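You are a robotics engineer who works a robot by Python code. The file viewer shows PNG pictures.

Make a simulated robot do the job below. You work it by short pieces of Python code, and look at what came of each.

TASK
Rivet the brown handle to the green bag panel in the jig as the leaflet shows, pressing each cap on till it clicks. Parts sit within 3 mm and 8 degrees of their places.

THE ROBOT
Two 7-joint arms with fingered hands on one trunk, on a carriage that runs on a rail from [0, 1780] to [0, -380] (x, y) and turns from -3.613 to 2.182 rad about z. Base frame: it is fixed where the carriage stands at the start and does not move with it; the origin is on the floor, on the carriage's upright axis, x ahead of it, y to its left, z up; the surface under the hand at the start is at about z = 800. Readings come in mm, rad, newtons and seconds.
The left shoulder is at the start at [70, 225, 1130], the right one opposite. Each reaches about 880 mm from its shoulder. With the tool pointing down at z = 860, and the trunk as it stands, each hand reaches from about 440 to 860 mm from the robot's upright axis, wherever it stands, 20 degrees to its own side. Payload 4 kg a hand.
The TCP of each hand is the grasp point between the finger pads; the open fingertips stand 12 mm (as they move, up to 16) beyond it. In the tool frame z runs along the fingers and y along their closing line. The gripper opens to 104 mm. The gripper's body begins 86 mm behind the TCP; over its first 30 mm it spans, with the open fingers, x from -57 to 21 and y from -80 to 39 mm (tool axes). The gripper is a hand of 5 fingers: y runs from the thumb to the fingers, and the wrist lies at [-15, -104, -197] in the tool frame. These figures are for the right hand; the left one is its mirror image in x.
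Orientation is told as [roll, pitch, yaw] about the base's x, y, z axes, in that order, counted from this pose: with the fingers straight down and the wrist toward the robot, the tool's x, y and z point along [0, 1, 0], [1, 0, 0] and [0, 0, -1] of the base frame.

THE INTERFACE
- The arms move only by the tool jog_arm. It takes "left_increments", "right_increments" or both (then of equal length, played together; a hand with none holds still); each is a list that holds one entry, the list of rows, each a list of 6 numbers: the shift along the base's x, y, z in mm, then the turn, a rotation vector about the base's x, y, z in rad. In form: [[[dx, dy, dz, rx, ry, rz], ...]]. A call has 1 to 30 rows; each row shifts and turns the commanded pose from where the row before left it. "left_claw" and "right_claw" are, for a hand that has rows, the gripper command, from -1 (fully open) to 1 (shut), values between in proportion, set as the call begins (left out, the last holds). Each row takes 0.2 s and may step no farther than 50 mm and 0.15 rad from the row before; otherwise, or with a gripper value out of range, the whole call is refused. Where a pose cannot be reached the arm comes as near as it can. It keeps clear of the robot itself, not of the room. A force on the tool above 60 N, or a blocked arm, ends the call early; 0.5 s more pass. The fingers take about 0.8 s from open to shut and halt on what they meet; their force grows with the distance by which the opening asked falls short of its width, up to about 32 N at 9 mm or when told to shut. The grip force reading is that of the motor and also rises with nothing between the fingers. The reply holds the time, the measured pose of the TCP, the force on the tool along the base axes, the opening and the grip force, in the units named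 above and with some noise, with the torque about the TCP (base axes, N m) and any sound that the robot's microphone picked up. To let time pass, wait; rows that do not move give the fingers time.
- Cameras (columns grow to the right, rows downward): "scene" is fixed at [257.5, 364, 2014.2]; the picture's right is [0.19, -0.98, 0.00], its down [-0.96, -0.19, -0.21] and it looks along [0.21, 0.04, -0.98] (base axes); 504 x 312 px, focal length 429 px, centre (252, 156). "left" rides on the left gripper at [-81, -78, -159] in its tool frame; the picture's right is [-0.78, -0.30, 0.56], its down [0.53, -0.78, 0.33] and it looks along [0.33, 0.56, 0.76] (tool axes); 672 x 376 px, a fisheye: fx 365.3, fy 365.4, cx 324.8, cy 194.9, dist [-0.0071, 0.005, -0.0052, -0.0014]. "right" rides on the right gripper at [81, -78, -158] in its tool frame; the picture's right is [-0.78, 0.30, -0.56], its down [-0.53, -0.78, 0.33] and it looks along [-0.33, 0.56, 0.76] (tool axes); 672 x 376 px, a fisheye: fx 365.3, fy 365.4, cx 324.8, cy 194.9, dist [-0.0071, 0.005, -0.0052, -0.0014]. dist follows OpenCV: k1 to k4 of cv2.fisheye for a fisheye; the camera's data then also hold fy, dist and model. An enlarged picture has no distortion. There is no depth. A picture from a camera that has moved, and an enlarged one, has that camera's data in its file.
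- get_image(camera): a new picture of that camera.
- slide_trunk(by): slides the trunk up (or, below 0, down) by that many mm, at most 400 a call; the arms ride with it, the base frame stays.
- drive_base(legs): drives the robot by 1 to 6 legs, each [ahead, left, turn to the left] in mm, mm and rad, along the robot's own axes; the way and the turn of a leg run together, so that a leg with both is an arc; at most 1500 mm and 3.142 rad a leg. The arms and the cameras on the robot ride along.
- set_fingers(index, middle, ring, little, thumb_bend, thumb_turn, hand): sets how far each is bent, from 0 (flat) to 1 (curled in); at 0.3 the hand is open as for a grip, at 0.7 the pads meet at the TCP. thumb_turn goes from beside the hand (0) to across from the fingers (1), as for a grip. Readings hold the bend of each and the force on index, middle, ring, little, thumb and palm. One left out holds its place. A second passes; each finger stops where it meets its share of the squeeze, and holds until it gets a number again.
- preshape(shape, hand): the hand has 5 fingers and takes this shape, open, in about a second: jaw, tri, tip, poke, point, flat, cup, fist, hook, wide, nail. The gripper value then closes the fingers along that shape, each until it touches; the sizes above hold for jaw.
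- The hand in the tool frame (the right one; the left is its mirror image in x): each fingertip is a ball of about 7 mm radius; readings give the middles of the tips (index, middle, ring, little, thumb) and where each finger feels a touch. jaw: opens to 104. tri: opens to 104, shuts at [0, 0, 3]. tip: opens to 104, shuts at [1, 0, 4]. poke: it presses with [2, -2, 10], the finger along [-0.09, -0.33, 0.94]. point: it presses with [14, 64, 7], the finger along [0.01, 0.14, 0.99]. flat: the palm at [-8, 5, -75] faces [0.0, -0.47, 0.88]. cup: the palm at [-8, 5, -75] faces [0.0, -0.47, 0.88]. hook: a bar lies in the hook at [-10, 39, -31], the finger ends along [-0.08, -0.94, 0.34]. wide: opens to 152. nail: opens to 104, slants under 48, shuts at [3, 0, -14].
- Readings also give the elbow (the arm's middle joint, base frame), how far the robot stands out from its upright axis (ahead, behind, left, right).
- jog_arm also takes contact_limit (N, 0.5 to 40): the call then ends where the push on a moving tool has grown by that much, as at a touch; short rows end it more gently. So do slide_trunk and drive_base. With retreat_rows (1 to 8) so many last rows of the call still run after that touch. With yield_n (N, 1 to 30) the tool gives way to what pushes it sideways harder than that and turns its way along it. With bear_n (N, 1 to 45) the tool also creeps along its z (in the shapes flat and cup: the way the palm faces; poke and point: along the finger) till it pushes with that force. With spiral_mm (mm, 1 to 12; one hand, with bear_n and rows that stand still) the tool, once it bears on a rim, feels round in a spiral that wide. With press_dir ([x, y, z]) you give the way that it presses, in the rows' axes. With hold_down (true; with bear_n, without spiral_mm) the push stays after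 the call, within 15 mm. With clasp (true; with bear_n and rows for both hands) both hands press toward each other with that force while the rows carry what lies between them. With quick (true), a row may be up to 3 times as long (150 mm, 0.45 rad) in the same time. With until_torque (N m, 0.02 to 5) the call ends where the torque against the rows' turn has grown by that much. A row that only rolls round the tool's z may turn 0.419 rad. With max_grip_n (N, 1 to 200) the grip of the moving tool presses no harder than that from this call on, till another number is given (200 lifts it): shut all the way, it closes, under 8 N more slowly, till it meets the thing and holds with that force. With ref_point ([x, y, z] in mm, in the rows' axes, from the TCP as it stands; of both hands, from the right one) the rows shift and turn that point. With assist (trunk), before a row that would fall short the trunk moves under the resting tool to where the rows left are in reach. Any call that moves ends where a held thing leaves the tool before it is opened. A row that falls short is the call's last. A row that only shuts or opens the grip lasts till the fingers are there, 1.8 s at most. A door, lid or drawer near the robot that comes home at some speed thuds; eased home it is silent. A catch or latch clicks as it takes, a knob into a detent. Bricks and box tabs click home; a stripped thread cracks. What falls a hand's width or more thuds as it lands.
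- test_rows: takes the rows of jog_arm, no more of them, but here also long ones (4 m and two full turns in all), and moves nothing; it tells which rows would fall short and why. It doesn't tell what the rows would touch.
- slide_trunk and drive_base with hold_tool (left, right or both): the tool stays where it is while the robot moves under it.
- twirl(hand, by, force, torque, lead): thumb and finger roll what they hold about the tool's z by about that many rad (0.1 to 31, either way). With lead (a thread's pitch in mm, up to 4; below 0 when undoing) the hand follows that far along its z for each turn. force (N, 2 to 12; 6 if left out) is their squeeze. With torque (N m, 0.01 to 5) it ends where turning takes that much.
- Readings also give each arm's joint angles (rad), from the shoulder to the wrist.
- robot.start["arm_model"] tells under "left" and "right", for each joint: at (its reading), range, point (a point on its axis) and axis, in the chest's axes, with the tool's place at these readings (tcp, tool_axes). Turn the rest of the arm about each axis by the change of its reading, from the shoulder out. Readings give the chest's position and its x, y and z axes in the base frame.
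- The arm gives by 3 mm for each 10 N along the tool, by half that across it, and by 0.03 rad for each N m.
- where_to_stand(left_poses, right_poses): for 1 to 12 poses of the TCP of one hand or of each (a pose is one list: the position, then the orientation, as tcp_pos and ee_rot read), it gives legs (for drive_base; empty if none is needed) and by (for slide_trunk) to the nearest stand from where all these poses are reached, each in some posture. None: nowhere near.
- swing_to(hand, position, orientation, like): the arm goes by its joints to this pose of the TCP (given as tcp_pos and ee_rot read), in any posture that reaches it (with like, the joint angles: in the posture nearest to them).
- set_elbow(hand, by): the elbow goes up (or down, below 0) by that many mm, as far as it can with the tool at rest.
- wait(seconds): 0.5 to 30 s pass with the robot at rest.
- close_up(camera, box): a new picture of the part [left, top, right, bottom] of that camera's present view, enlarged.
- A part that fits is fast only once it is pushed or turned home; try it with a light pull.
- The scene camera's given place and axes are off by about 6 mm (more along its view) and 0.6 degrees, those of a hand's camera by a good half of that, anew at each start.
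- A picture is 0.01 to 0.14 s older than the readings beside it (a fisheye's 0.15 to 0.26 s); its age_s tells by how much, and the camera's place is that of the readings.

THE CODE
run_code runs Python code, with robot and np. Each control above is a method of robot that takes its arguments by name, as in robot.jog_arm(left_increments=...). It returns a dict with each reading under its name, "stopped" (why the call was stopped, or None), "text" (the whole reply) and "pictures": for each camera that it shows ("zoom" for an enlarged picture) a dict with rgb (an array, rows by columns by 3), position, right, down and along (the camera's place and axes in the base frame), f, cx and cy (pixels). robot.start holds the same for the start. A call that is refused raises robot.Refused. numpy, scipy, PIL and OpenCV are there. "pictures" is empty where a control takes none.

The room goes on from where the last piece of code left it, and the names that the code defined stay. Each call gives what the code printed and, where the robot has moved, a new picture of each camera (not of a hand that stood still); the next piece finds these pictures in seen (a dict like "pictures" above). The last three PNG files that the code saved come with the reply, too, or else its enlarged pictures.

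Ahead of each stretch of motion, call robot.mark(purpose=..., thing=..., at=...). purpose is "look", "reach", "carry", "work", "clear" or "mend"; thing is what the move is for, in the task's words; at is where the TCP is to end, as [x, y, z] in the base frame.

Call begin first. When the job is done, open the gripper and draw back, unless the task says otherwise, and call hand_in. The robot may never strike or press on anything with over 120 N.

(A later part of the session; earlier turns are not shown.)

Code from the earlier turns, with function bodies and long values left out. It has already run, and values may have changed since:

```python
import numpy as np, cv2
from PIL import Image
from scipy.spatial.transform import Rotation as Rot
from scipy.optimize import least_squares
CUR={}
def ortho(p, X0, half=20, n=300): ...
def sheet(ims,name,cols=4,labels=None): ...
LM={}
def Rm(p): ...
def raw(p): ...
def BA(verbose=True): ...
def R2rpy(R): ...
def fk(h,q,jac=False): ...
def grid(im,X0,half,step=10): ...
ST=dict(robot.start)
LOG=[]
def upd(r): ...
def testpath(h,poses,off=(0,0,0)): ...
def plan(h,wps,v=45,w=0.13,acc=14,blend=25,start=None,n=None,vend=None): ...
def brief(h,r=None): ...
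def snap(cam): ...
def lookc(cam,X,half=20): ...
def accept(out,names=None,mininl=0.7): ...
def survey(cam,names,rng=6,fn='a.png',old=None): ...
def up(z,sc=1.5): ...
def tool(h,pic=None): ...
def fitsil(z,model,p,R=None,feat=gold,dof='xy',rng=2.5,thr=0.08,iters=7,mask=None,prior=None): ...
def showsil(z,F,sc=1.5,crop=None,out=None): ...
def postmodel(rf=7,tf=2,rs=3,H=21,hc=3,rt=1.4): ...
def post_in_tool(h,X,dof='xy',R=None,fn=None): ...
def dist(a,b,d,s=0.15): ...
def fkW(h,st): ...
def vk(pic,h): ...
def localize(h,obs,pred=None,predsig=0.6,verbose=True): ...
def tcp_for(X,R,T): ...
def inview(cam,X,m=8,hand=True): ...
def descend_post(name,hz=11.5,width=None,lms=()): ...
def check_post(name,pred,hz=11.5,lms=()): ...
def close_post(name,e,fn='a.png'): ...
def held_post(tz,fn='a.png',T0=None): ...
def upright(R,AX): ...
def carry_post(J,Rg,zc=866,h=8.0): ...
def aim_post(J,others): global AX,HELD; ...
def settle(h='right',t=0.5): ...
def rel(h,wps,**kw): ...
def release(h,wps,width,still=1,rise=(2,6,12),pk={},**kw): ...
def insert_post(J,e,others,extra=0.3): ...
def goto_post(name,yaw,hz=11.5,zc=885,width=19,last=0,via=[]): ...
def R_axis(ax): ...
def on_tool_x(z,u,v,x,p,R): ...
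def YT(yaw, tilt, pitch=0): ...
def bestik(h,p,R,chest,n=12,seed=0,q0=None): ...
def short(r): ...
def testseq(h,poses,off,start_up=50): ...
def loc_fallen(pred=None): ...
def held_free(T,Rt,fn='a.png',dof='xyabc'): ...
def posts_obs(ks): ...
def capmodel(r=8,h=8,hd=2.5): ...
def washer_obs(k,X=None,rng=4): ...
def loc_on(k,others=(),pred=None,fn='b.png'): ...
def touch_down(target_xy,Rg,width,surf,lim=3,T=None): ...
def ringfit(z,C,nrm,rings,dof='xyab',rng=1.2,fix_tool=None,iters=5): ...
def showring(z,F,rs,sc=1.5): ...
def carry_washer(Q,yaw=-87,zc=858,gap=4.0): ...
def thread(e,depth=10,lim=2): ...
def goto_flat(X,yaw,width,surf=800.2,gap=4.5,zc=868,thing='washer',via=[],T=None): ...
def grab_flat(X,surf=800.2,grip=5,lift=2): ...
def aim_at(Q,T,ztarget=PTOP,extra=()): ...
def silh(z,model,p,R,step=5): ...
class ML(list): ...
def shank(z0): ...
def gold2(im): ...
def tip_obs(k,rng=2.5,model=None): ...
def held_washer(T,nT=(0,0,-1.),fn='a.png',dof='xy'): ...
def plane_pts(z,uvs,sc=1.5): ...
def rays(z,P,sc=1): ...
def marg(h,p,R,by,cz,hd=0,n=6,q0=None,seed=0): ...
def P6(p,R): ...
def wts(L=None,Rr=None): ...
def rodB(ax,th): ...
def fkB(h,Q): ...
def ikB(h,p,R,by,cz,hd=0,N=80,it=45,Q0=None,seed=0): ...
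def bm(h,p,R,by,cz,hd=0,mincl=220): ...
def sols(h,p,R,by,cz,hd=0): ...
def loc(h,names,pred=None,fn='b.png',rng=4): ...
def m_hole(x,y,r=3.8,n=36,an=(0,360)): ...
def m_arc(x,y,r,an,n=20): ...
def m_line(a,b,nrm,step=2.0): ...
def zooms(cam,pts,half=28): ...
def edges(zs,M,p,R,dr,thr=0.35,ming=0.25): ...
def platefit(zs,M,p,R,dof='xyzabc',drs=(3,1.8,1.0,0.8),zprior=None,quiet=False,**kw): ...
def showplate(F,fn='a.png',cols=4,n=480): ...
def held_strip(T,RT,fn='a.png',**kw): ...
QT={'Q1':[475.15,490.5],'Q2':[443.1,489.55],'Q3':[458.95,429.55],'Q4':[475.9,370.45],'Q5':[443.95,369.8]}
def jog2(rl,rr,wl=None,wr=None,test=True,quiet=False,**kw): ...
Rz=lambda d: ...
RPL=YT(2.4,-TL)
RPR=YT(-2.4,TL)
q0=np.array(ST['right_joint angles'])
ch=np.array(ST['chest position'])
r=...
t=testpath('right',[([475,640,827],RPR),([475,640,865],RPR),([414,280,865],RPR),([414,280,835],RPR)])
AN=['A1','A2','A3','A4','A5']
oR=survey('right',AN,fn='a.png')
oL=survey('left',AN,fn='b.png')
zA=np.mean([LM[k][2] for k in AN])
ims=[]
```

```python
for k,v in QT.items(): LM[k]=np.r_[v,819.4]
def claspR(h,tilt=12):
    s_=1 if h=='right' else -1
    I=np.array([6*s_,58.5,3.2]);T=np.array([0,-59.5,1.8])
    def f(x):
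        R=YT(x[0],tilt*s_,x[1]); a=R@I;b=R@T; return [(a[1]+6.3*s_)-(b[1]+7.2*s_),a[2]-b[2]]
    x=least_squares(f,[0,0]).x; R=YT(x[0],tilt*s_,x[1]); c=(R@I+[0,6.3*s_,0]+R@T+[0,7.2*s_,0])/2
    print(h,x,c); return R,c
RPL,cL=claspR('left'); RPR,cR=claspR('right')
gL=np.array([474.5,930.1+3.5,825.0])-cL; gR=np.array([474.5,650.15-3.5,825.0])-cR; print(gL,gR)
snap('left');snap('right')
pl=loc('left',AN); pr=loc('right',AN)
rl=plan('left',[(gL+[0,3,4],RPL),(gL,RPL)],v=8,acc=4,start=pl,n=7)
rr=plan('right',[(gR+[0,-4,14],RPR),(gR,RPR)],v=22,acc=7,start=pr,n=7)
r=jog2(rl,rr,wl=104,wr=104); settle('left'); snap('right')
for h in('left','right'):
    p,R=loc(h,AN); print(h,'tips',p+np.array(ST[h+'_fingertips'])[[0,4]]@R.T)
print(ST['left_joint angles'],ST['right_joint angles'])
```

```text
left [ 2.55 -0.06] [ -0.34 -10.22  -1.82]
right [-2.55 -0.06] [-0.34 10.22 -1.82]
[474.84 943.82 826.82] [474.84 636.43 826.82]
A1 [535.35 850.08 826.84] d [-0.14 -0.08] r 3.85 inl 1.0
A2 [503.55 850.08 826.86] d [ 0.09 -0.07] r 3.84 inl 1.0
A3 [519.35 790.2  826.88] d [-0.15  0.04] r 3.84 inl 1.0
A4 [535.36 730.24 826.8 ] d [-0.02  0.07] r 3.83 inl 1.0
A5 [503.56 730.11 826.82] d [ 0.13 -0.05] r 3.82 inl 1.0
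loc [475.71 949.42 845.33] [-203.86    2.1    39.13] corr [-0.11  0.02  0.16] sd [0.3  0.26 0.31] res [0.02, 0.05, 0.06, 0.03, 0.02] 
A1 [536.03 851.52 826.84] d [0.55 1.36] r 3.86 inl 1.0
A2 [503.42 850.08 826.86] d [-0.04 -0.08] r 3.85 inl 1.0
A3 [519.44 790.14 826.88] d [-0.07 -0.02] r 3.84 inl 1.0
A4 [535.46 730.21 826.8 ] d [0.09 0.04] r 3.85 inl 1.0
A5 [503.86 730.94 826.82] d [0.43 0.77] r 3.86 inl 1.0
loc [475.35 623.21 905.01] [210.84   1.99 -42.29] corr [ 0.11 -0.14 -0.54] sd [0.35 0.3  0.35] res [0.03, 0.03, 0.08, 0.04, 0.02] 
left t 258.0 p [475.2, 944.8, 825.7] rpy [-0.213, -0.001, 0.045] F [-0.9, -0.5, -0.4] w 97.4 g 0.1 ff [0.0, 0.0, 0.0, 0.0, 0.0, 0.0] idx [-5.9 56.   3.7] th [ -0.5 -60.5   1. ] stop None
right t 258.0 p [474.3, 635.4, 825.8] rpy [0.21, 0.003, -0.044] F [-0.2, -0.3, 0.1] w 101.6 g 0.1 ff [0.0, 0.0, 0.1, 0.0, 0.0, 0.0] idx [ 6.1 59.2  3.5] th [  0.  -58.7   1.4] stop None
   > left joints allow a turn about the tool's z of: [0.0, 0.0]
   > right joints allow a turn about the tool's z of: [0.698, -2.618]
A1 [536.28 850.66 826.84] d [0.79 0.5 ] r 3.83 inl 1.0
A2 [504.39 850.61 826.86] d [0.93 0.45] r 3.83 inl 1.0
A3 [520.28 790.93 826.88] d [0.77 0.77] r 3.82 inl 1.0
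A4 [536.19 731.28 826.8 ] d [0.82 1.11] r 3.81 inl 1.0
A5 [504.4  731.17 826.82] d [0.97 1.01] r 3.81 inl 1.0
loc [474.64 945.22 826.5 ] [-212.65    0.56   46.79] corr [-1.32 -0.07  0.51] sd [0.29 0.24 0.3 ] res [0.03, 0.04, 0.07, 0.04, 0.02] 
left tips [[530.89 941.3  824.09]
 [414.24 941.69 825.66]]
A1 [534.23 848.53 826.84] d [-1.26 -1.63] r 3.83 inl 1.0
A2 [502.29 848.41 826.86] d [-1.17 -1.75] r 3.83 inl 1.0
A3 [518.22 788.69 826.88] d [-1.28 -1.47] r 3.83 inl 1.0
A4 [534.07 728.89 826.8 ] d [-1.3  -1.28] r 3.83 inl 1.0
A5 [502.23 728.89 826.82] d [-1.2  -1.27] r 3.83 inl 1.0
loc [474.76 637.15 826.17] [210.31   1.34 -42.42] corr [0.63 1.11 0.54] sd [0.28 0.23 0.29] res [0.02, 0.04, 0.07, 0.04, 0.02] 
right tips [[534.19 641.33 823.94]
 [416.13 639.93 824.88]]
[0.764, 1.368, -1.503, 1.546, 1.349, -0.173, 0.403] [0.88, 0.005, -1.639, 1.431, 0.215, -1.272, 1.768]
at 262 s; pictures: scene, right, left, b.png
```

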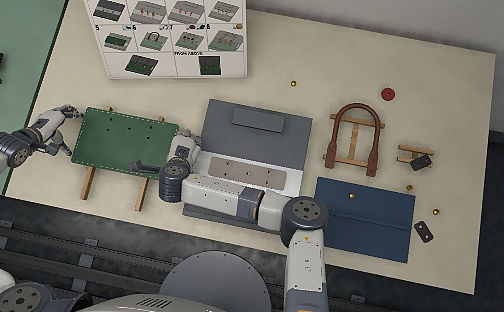

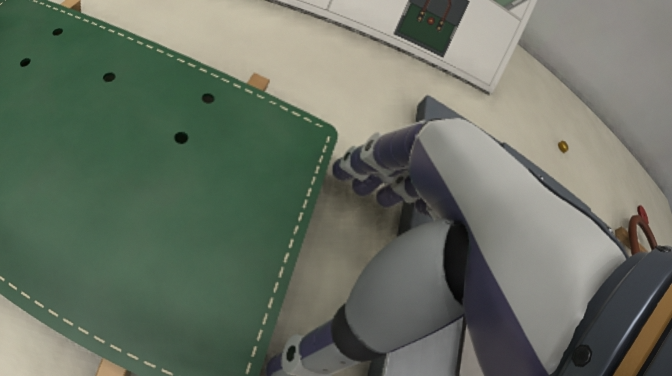

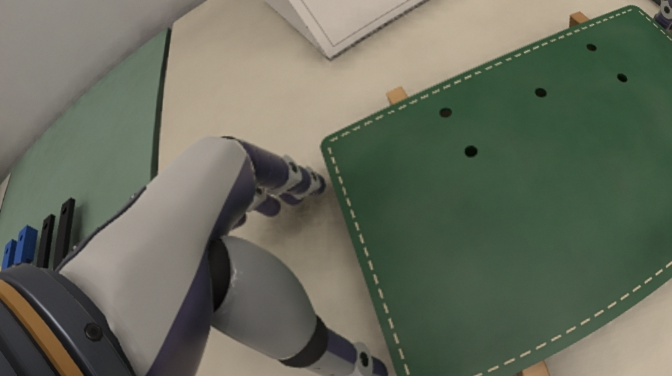

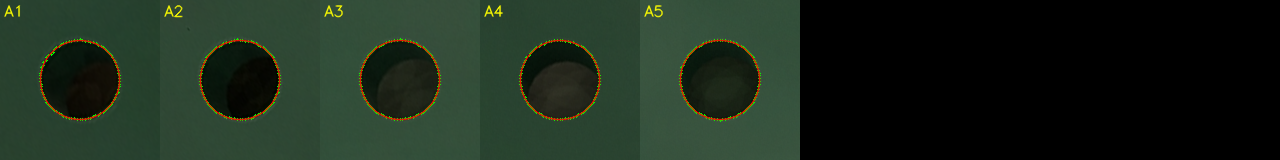

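```python
Z=[[0.]*6]
def refpt(X): return [float(v) for v in np.array(X)-np.array(ST['right_tcp_pos'])]
r=jog2(Z*5,Z*5,test=False,clasp=True,bear_n=10,ref_point=refpt([474.5,790,826]))
print(r['text']); snap('left');snap('right')
ims=[]
for h in('left','right'):
    p,R=tool(h); f=np.array(ST[h+'_fingertips'])
    for i in(0,4): zz=lookc(h,p+R@f[i],18); ims.append(cv2.resize(zz['rgb'],(480,480)))
sheet(ims,'a.png',4)
```

```text
left t 266.0 p [474.0, 937.3, 827.0] rpy [-0.205, 0.003, 0.052] F [-0.3, 9.8, 0.4] w 97.2 g 0.0 ff [5.2, 0.0, 0.0, 0.0, 4.9, 0.0] idx [-5.3 59.2  1.7] th [  2.5 -59.1   1.5] stop None
right t 266.0 p [476.5, 643.4, 823.7] rpy [0.201, -0.001, -0.05] F [-0.7, -9.8, 1.7] w 96.5 g 0.0 ff [5.7, 0.0, 0.0, 0.0, 4.2, 0.0] idx [ 4.3 59.3  2. ] th [ -3.1 -59.5   0.8] stop None
   > left_mean force: [0.01, 5.49, -0.02]
   > left_touch: [[-9.2, 58.7, 2.8], -, -, -, [-3.2, -59.3, 2.1]]
   > right_mean force: [0.33, -5.41, 0.78]
   > right_touch: [[8.9, 57.8, 1.6], -, -, -, [2.4, -59.7, 0.0]]
   > left joints allow a turn about the tool's z of: [0.0, 0.0]
   > right joints allow a turn about the tool's z of: [0.524, -2.443]
time_s: 266.0
left_tcp_pos: [474.0, 937.3, 827.0]
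left_ee_rot: [-0.205, 0.003, 0.052]
left_force: [-0.3, 9.8, 0.4]
left_mean force: [0.01, 5.49, -0.02]
left_torque: [0.01, 0.02, 0.02]
left_width: 97.2
left_grasp_force: 0.0
left_shape: jaw
left_bend: [0.3, 0.3, 0.3, 0.33, 0.35, 1.0]
left_finger forces: [5.2, 0.0, 0.0, 0.0, 4.9, 0.0]
left_fingertips: [[-5.3, 59.2, 1.7], [11.3, 59.1, 3.2], [26.5, 58.6, -0.2], [41.9, 54.4, -17.1], [2.5, -59.1, 1.5]]
left_touch: [[-9.2, 58.7, 2.8], -, -, -, [-3.2, -59.3, 2.1]]
left_joint angles: [0.728, 1.37, -1.457, 1.58, 1.161, -0.199, 0.585]
left_elbow: [129.3, 1034.3, 1229.5]
right_tcp_pos: [476.5, 643.4, 823.7]
right_ee_rot: [0.201, -0.001, -0.05]
right_force: [-0.7, -9.8, 1.7]
right_mean force: [0.33, -5.41, 0.78]
right_torque: [0.01, -0.04, -0.05]
right_width: 96.5
right_grasp_force: 0.0
right_shape: jaw
right_bend: [0.3, 0.3, 0.3, 0.31, 0.34, 0.98]
right_finger forces: [5.7, 0.0, 0.0, 0.0, 4.2, 0.0]
right_fingertips: [[4.3, 59.3, 2.0], [-11.1, 58.7, 4.1], [-28.0, 59.7, -0.3], [-43.0, 56.1, -19.6], [-3.1, -59.5, 0.8]]
right_touch: [[8.9, 57.8, 1.6], -, -, -, [2.4, -59.7, 0.0]]
right_joint angles: [0.874, -0.026, -1.634, 1.391, 0.213, -1.276, 1.763]
right_elbow: [329.4, 283.6, 1070.6]
left joints allow a turn about the tool's z of: [0.0, 0.0]
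right joints allow a turn about the tool's z of: [0.524, -2.443]
trunk travel left (down, up): [-787.0, 153.0]
robot x, y, heading: [0.2, 482.7, -0.005]
stands out: [552.0, 228.0, 1521.0, 1080.0]
chest position: [-0.3, 477.9, 1292.6]
chest axes: [[1.0, -0.0013, 0.0002], [0.0013, 1.0, 0.0], [-0.0002, 0.0, 1.0]]
at 267 s; pictures: scene, right, left, a.png
```

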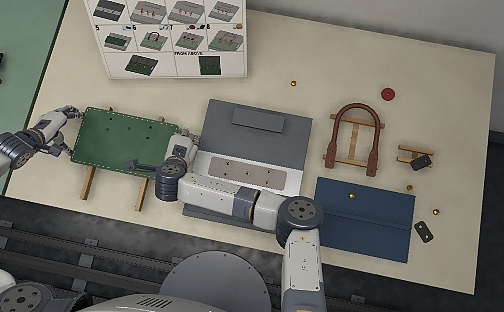

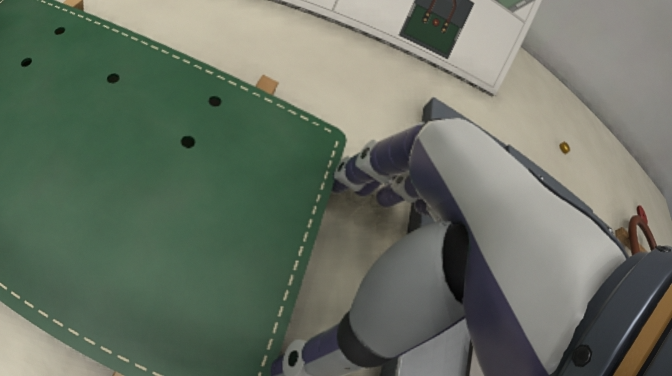

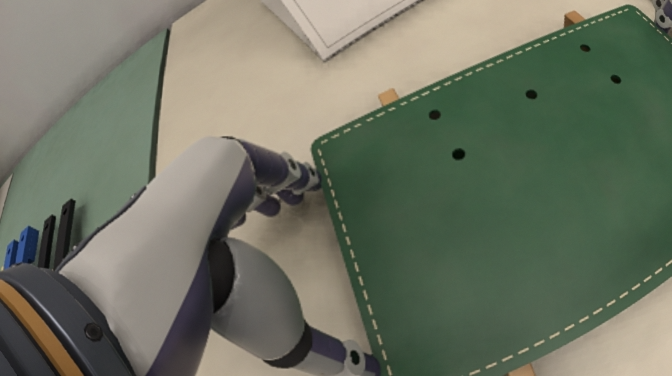

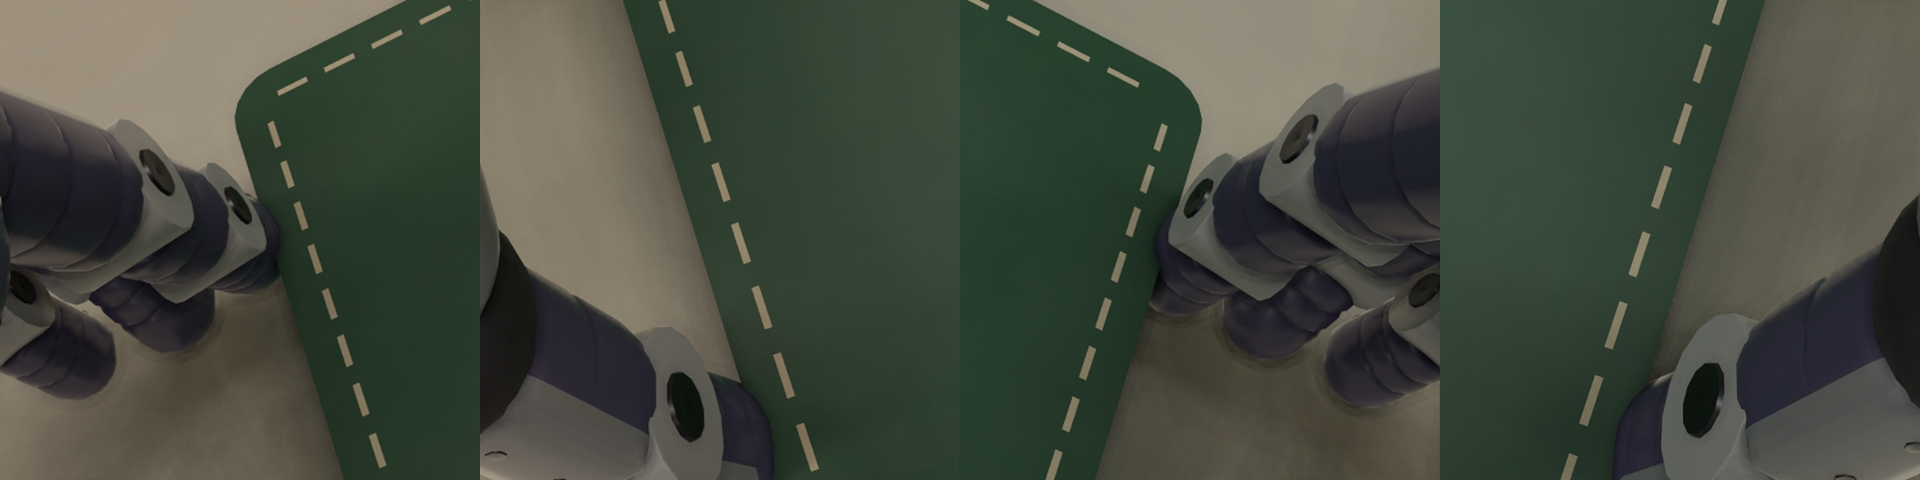

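```python
robot.mark(purpose='carry',thing='green panel',at=[414,283,835])
rows=[[0,0,d,0,0,0] for d in(2,5,8,9,6)]
r=jog2(rows,rows,test=False,clasp=True,bear_n=10,ref_point=refpt([474.5,790,826])); settle('left'); snap('right')
MPh=np.r_[m_hole(0,0),m_hole(16,-60),m_hole(-16,-60),m_hole(16,60),m_hole(-16,60)]
def MP(h):
    s_=1 if h=='left' else -1
    return np.r_[MPh,m_line((39.9,-60*s_),(39.9,125*s_),(1,0),3),m_line((5,140*s_),(-80,140*s_),(0,s_),3)]
def panel_fit(h,c,Rp=np.eye(3),fn='a.png',drs=(4,2,1.0,0.8)):
    s_=1 if h=='left' else -1
    zs=zooms(h,[c+Rp@v for v in([8,60*s_,0],[15,0,0],[10,-60*s_,0],[20,115*s_,0],[-50,135*s_,0])],34)
    F=platefit(zs,MP(h),c,Rp,drs=drs,thr=0.5,ming=0.2); showplate(F,fn,5,380); return F
FL=panel_fit('left',LM['A3']+[0,0,29]); FR=panel_fit('right',LM['A3']+[0,0,29],fn='b.png')
print(ST['left_finger forces'],ST['right_finger forces'],ST['left_mean force'],ST['right_mean force'])
```

```text
left t 269.0 p [475.0, 938.4, 856.6] rpy [-0.204, 0.004, 0.058] F [-0.7, 10.5, -0.7] w 98.1 g 0.1 ff [6.2, 0.1, 0.1, 0.2, 4.1, 0.0] idx [-6.2 58.7  2.8] th [  2.3 -57.    1.4] stop None
right t 269.0 p [476.2, 644.9, 853.2] rpy [0.203, -0.002, -0.056] F [-0.2, -9.9, -0.7] w 96.4 g 0.1 ff [7.9, 0.0, 0.1, 0.1, 2.6, 0.0] idx [ 4.5 49.8  4.6] th [ -0.1 -55.8   0.9] stop None
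   > left_touch: [[-11.0, 59.2, 2.8], -, -, -, [-3.3, -57.3, 2.2]]
   > right_touch: [[10.4, 49.2, -0.1], -, -, -, [5.6, -55.9, -1.6]]
   > left joints allow a turn about the tool's z of: [0.0, 0.0]
   > right joints allow a turn about the tool's z of: [0.698, -2.618]
fit [520.37 791.83 856.64] deg [-0.14  0.   -0.08] inl 0.65 n 268 sd [0.03 0.02 0.04 0.03 0.04 0.03]
fit [520.42 789.92 857.35] deg [-0.74 -0.12 -0.36] inl 0.7 n 269 sd [0.03 0.02 0.04 0.03 0.04 0.03]
[6.6, 0.0, 0.0, 0.0, 3.3, 0.0] [7.4, 0.0, 0.1, 0.1, 2.3, 0.0] [-0.31, 9.93, -0.3] [0.45, -10.39, -0.52]
at 273 s; pictures: scene, right, left, a.png, b.png
```

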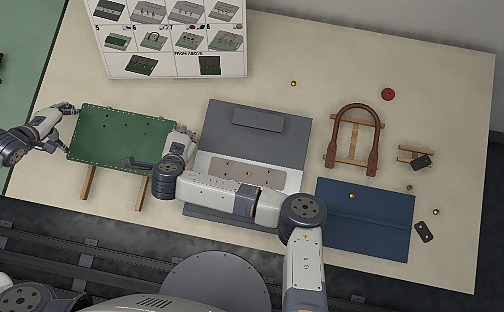

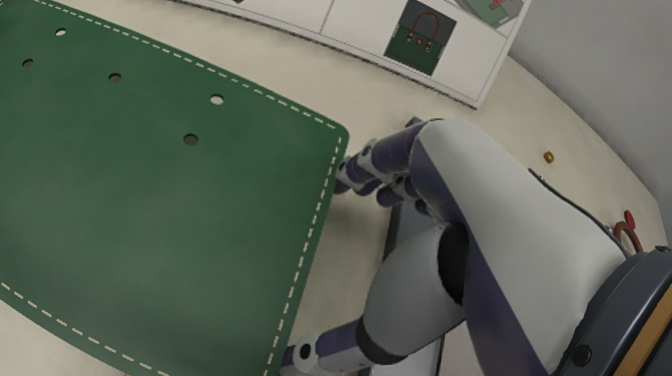

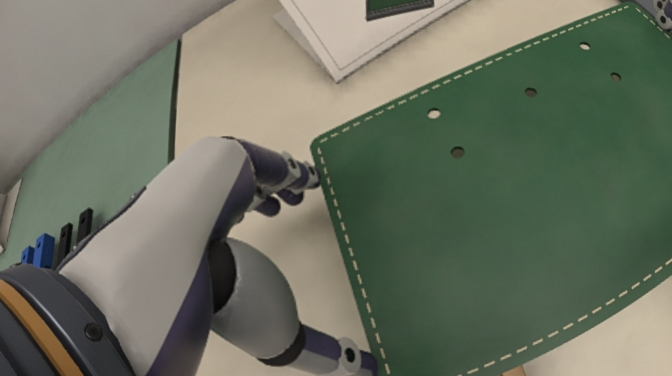

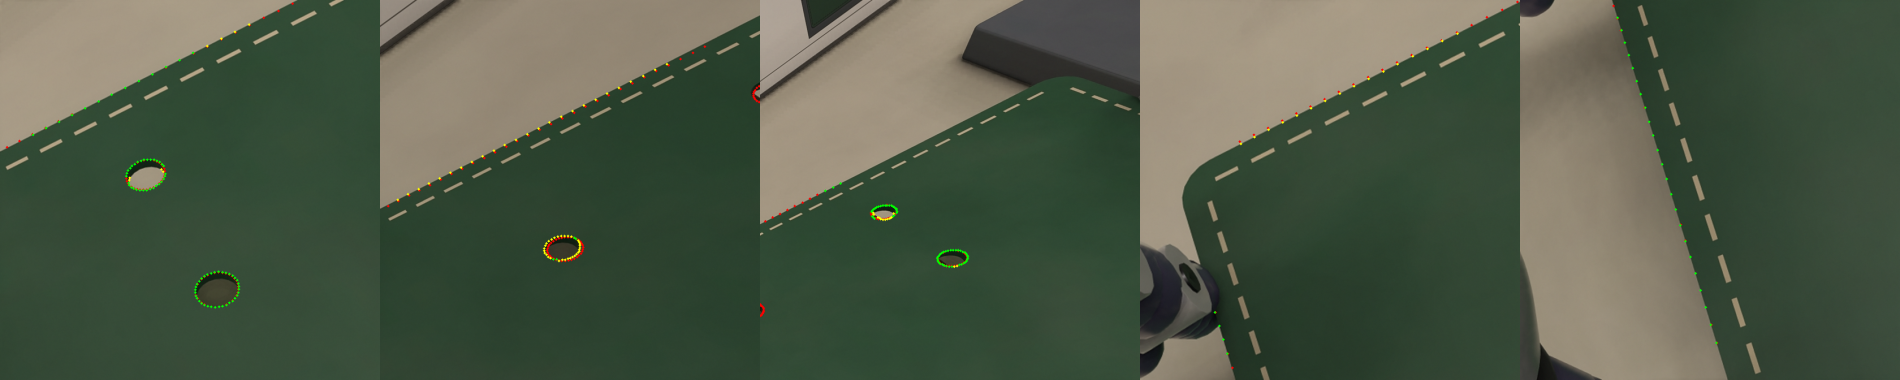

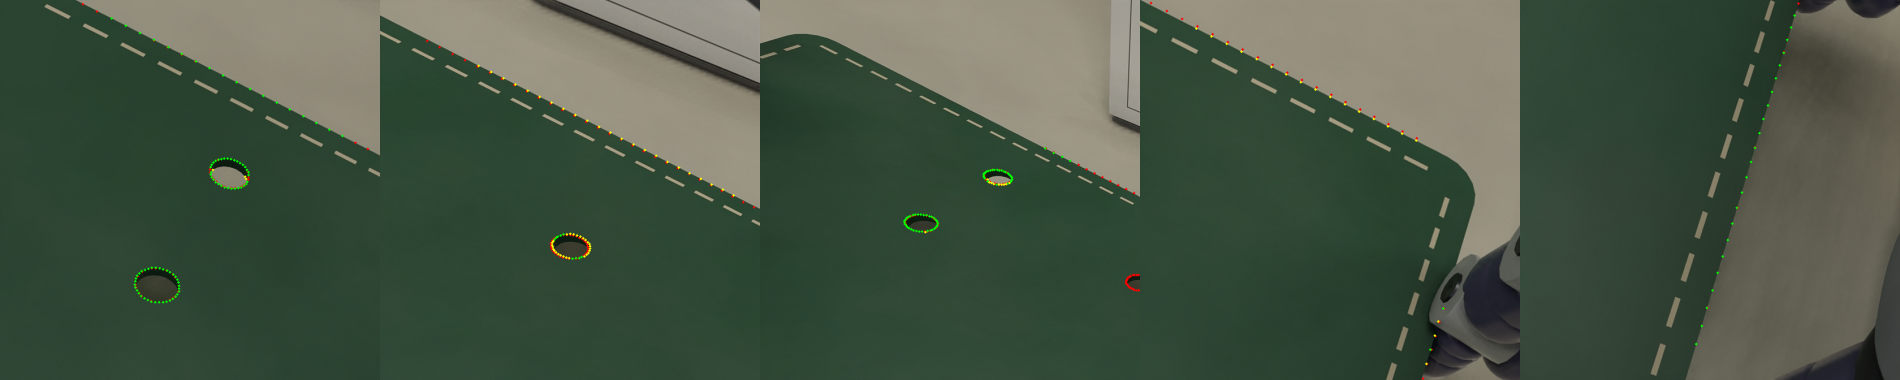

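```python
for l in LOG[-4:]:
    print(l['time_s'],[(l[h+'_bend'],l[h+'_finger forces'],l[h+'_fingertips'][0],l[h+'_fingertips'][4],l.get(h+'_touch'),l[h+'_torque']) for h in('left','right')])
r=upd(robot.get_image(camera='right')); print(r['text'])
Image.fromarray(cv2.resize(CUR['right']['rgb'],None,fx=2,fy=2,interpolation=cv2.INTER_CUBIC)).save('a.png')
```

```text
258.6 [([0.32, 0.3, 0.3, 0.33, 0.34, 0.97], [0.0, 0.1, 0.0, 0.1, 0.0, 0.0], [-5.9, 56.0, 3.7], [-0.5, -60.5, 1.0], None, [0.0, 0.01, -0.04]), ([0.31, 0.3, 0.3, 0.31, 0.3, 0.97], [0.0, 0.1, 0.0, 0.0, 0.0, 0.0], [6.1, 59.2, 3.5], [0.0, -58.7, 1.4], None, [-0.01, -0.04, -0.02])]
266.0 [([0.3, 0.3, 0.3, 0.33, 0.35, 1.0], [5.2, 0.0, 0.0, 0.0, 4.9, 0.0], [-5.3, 59.2, 1.7], [2.5, -59.1, 1.5], [[-9.2, 58.7, 2.8], None, None, None, [-3.2, -59.3, 2.1]], [0.01, 0.02, 0.02]), ([0.3, 0.3, 0.3, 0.31, 0.34, 0.98], [5.7, 0.0, 0.0, 0.0, 4.2, 0.0], [4.3, 59.3, 2.0], [-3.1, -59.5, 0.8], [[8.9, 57.8, 1.6], None, None, None, [2.4, -59.7, 0.0]], [0.01, -0.04, -0.05])]
269.0 [([0.29, 0.3, 0.3, 0.32, 0.34, 1.0], [6.2, 0.1, 0.1, 0.2, 4.1, 0.0], [-6.2, 58.7, 2.8], [2.3, -57.0, 1.4], [[-11.0, 59.2, 2.8], None, None, None, [-3.3, -57.3, 2.2]], [0.04, 0.04, 0.17]), ([0.36, 0.3, 0.3, 0.31, 0.34, 1.0], [7.9, 0.0, 0.1, 0.1, 2.6, 0.0], [4.5, 49.8, 4.6], [-0.1, -55.8, 0.9], [[10.4, 49.2, -0.1], None, None, None, [5.6, -55.9, -1.6]], [0.02, -0.06, -0.27])]
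269.6 [([0.3, 0.3, 0.3, 0.32, 0.34, 1.0], [6.6, 0.0, 0.0, 0.0, 3.3, 0.0], [-6.8, 57.3, 2.4], [1.2, -57.0, 1.5], [[-11.1, 57.3, 3.6], None, None, None, [-3.7, -58.5, 1.9]], [0.04, 0.06, 0.21]), ([0.35, 0.3, 0.3, 0.31, 0.34, 1.0], [7.4, 0.0, 0.1, 0.1, 2.3, 0.0], [5.0, 50.7, 4.6], [-1.3, -56.1, 0.8], [[9.7, 50.3, -0.8], None, None, None, [4.3, -55.5, -2.0]], [0.0, -0.04, -0.25])]
taken
at 275 s; pictures: a.png
```

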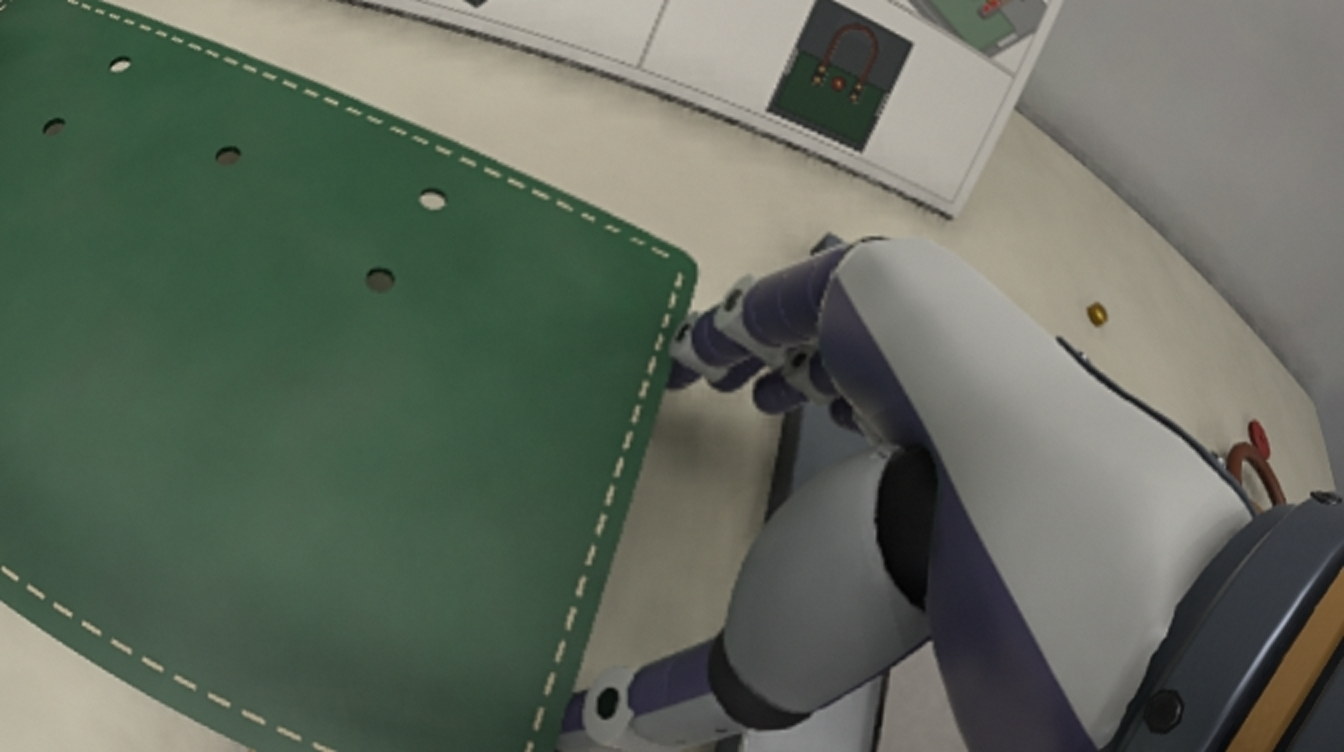

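```python
def bowfit(F,shape='quad'):
    M=F['M']; ob=F['ob']; I=np.array([o[0] for o in ob]); O=np.array([F['zs'][o[1]]['position'] for o in ob]); D=np.array([o[2] for o in ob])
    def f(q):
        c=F['p']+q[:3]; Rr=Rot.from_rotvec(q[3:6]).as_matrix()@F['R']; n=Rr[:,2]
        u=abs(M[I,1]/140); dz=q[6]*(u**2 if shape=='quad' else u if shape=='vee' else 1-np.cos(u*np.pi/2))
        P=O+D*((((c-O)@n)+dz)/(D@n))[:,None]; L=(P-c)@Rr
        return ((L[:,:2]-M[I,:2])*M[I,2:4]).sum(1)
    s=least_squares(f,np.zeros(7),loss='cauchy',f_scale=0.1,x_scale=[1,1,1,.01,.01,.01,1]); print(shape,F['p']+s.x[:3],np.degrees(Rot.from_matrix(Rot.from_rotvec(s.x[3:6]).as_matrix()@F['R']).as_rotvec()),'ends minus middle',round(s.x[6],2),'inl',(abs(s.fun)<0.15).mean().round(2),'cost',round(s.cost,3))
    return s
for F_ in(FL,FR):
    for sh in('quad','vee','cos'): bowfit(F_,sh)
```

```text
quad [520.17 791.96 857.19] [-0.02  0.15 -0.01] ends minus middle -1.32 inl 0.66 cost 1.522
vee [520.19 791.94 857.64] [-0.04  0.12 -0.03] ends minus middle -1.68 inl 0.71 cost 1.35
cos [520.18 791.95 857.21] [-0.03  0.14 -0.02] ends minus middle -1.29 inl 0.66 cost 1.489
quad [520.25 789.79 857.8 ] [-0.81  0.03 -0.4 ] ends minus middle -1.23 inl 0.73 cost 1.17
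vee [520.28 789.82 858.09] [-0.77  0.   -0.38] ends minus middle -1.35 inl 0.74 cost 1.138
cos [520.26 789.8  857.82] [-0.8   0.02 -0.39] ends minus middle -1.2 inl 0.73 cost 1.158
at 275 s; pictures: none, as the robot has not moved
```

```python
c0=np.array([520.2,790.9,857.5]); c1=np.array([459.4,429.6,850.5]); R1=Rot.from_rotvec(np.radians([0.4,0,0.35])).as_matrix()
rows=plan('right',[(c0+[-3,-20,14],np.eye(3)),(np.r_[c1[:2]+[2,12],871.5],R1),(c1,R1)],v=27,acc=5,blend=20,start=(c0,np.eye(3))); print(len(rows))
rp=refpt(c0)
t=robot.test_rows(left_increments=[rows],right_increments=[rows])['text']; print(t[:60])
if t.startswith('every row'):
    r=jog2(rows,rows,test=False,clasp=True,bear_n=10,ref_point=rp); settle('left'); snap('right')
    zs=lookc('scene',[459,430,845],50); X0=np.array([459.4,430,850]); Image.fromarray(grid(ortho(zs,X0,80,1000),X0,80)).save('c.png')
    FL=panel_fit('left',c1); FR=panel_fit('right',c1,fn='b.png'); bowfit(FL,'vee'); bowfit(FR,'vee')
    print(ST['left_finger forces'],ST['right_finger forces'],ST['left_mean force'],ST['right_mean force'])
```

```text
20
every row is in reach
left fingertips at the last pose, as n
left t 281.2 p [413.8, 539.8, 850.5] rpy [-0.204, 0.002, 0.056] F [0.4, 0.0, 0.5] w 101.6 g 0.0 ff [0.0, 0.0, 0.0, 0.0, 0.0, 0.0] idx [-5.7 58.6  2.2] th [  0.9 -59.6   1. ] stop None
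right t 281.2 p [415.5, 316.4, 848.5] rpy [0.212, -0.001, -0.032] F [-0.6, -1.3, -0.1] w 96.9 g 0.1 ff [0.1, 0.0, 0.1, 0.0, 0.0, 0.1] idx [ 5.5 59.   2.9] th [  0.7 -60.4   1.9] stop None
   > left joints allow a turn about the tool's z of: [1.571, -1.222]
   > right joints allow a turn about the tool's z of: [1.745, -5.934]
fit [457.16 424.87 846.45] deg [-0.47  0.95 -0.26] inl 0.44 n 268 sd [0.05 0.04 0.06 0.05 0.05 0.04]
fit [457.19 433.62 848.24] deg [-3.29  2.83 -3.36] inl 0.34 n 265 sd [0.07 0.04 0.07 0.06 0.06 0.06]
vee [457.17 424.87 846.43] [-0.47  0.95 -0.26] ends minus middle 0.03 inl 0.44 cost 3.091
vee [457.2  433.66 848.08] [-3.3   2.73 -3.45] ends minus middle 0.32 inl 0.35 cost 3.186
[0.0, 0.1, 0.0, 0.0, 0.0, 0.1] [0.0, 0.1, 0.0, 0.0, 0.0, 0.0] [-0.53, -0.18, -0.01] [0.29, 0.09, -0.04]
at 286 s; pictures: scene, right, left, c.png, a.png, b.png
```

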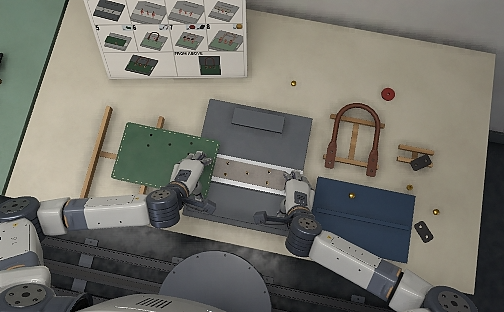

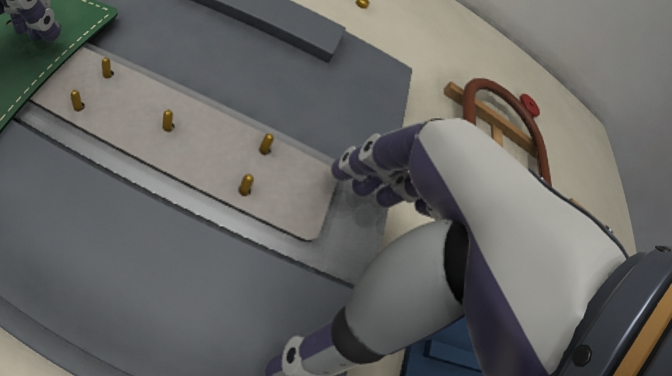

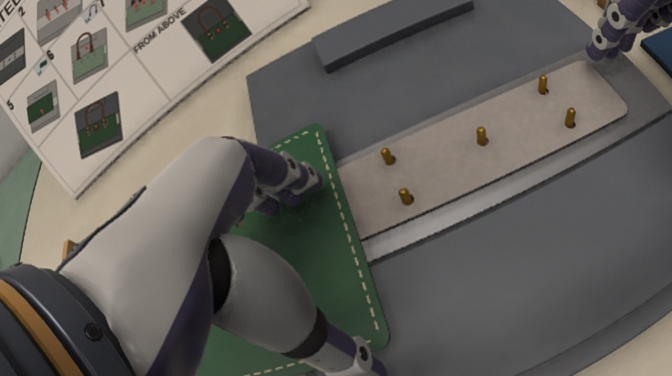

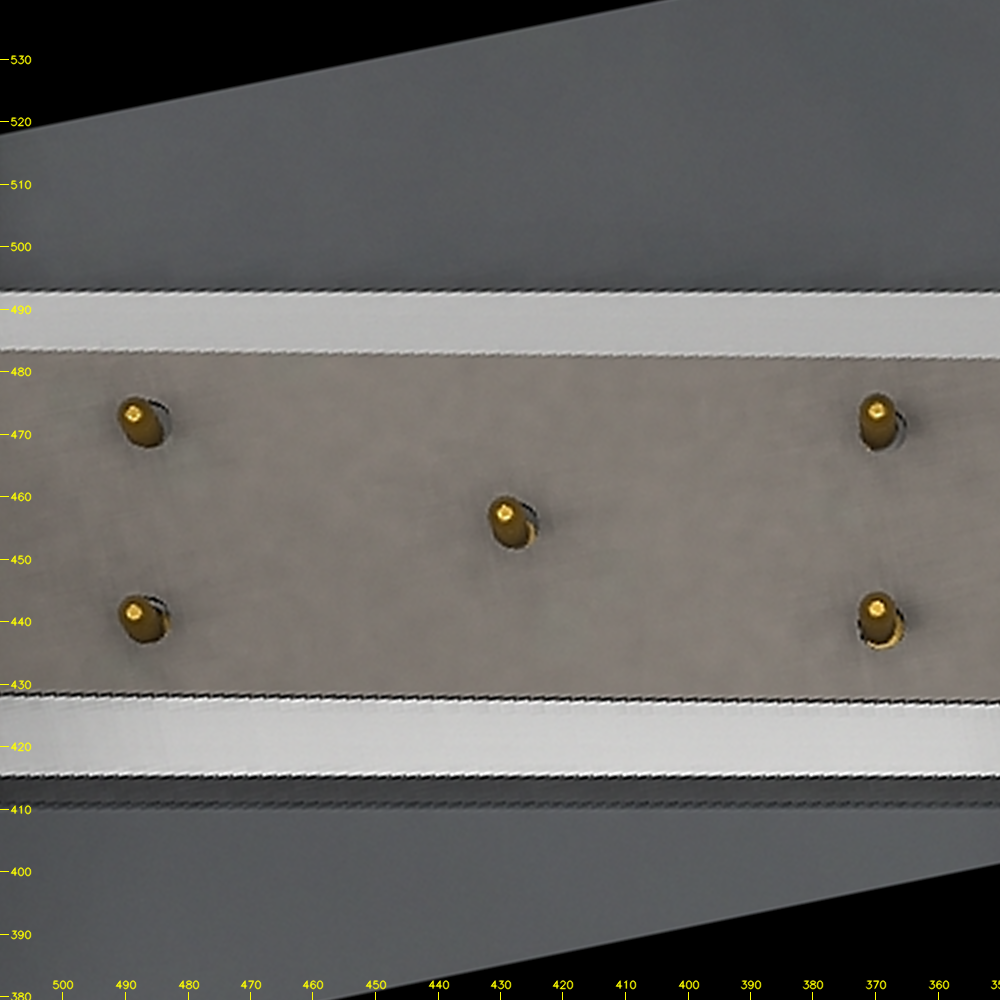

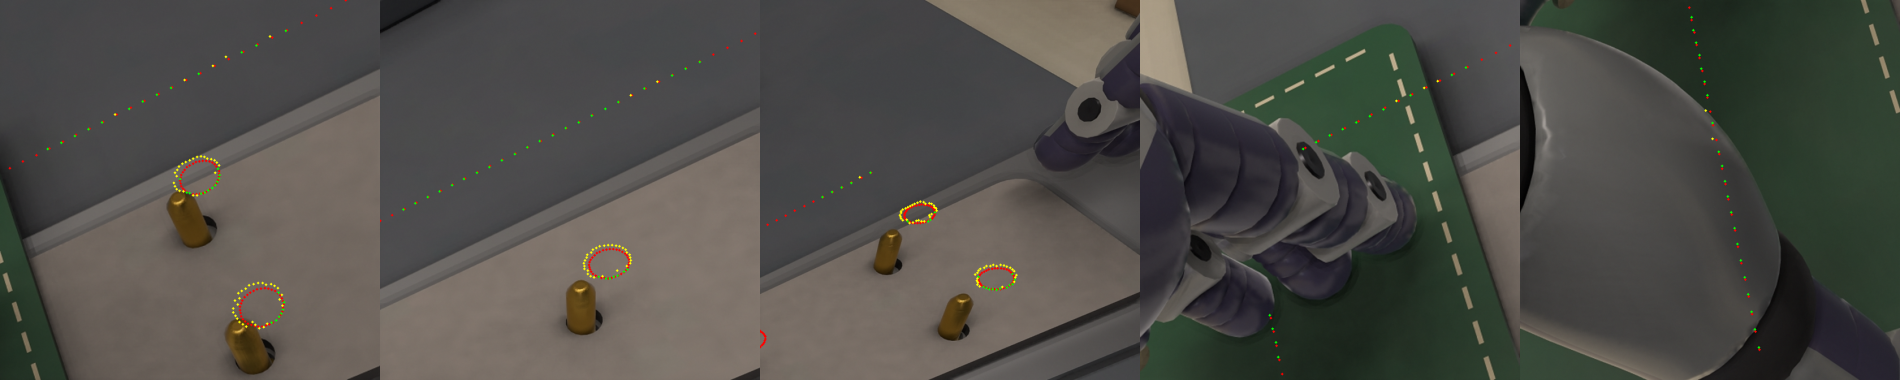

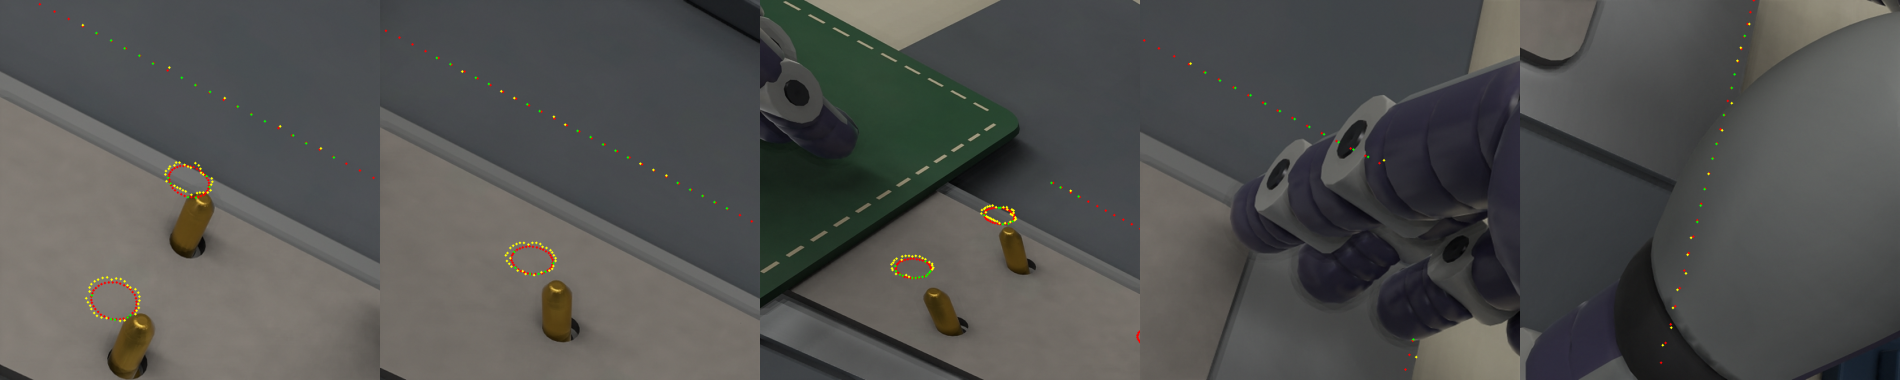

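```python
print(r['text'][-900:])
for F_ in(FL,FR): print(np.array([raw(z)['position'] for z in F_['zs']]))
zs=lookc('scene',[445,660,826],110); X0=np.array([445,660,826.8]); Image.fromarray(grid(ortho(zs,X0,170,1100),X0,170,20)).save('a.png')
zr=lookc('right',[450,530,826],80); Image.fromarray(up(zr,1.5)).save('b.png')
```

```text
tcp_pos: [415.5, 316.4, 848.5]
right_ee_rot: [0.212, -0.001, -0.032]
right_force: [-0.6, -1.3, -0.1]
right_torque: [0.0, -0.02, -0.01]
right_width: 96.9
right_grasp_force: 0.1
right_shape: jaw
right_bend: [0.31, 0.3, 0.3, 0.31, 0.33, 0.97]
right_finger forces: [0.1, 0.0, 0.1, 0.0, 0.0, 0.1]
right_fingertips: [[5.5, 59.0, 2.9], [-11.1, 58.7, 4.1], [-28.0, 59.7, -0.3], [-43.0, 56.1, -19.6], [0.7, -60.4, 1.9]]
right_joint angles: [0.712, 0.997, -1.522, 2.154, 0.113, -1.012, 1.651]
right_elbow: [203.2, -18.7, 1141.5]
left joints allow a turn about the tool's z of: [1.571, -1.222]
right joints allow a turn about the tool's z of: [1.745, -5.934]
trunk travel left (down, up): [-787.0, 153.0]
robot x, y, heading: [0.2, 482.7, -0.005]
stands out: [491.0, 228.0, 1521.0, 1080.0]
chest position: [0.1, 477.8, 1292.6]
chest axes: [[1.0, -0.0013, -0.0001], [0.0013, 1.0, 0.0001], [0.0001, -0.0001, 1.0]]
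[[ 336.8  489.3 1022.4]
 [ 336.8  489.3 1022.4]
 [ 336.8  489.3 1022.4]
 [ 336.8  489.3 1022.4]
 [ 336.8  489.3 1022.4]]
[[ 337.1  366.7 1019.9]
 [ 337.1  366.7 1019.9]
 [ 337.1  366.7 1019.9]
 [ 337.1  366.7 1019.9]
 [ 337.1  366.7 1019.9]]
at 289 s; pictures: a.png, b.png
```

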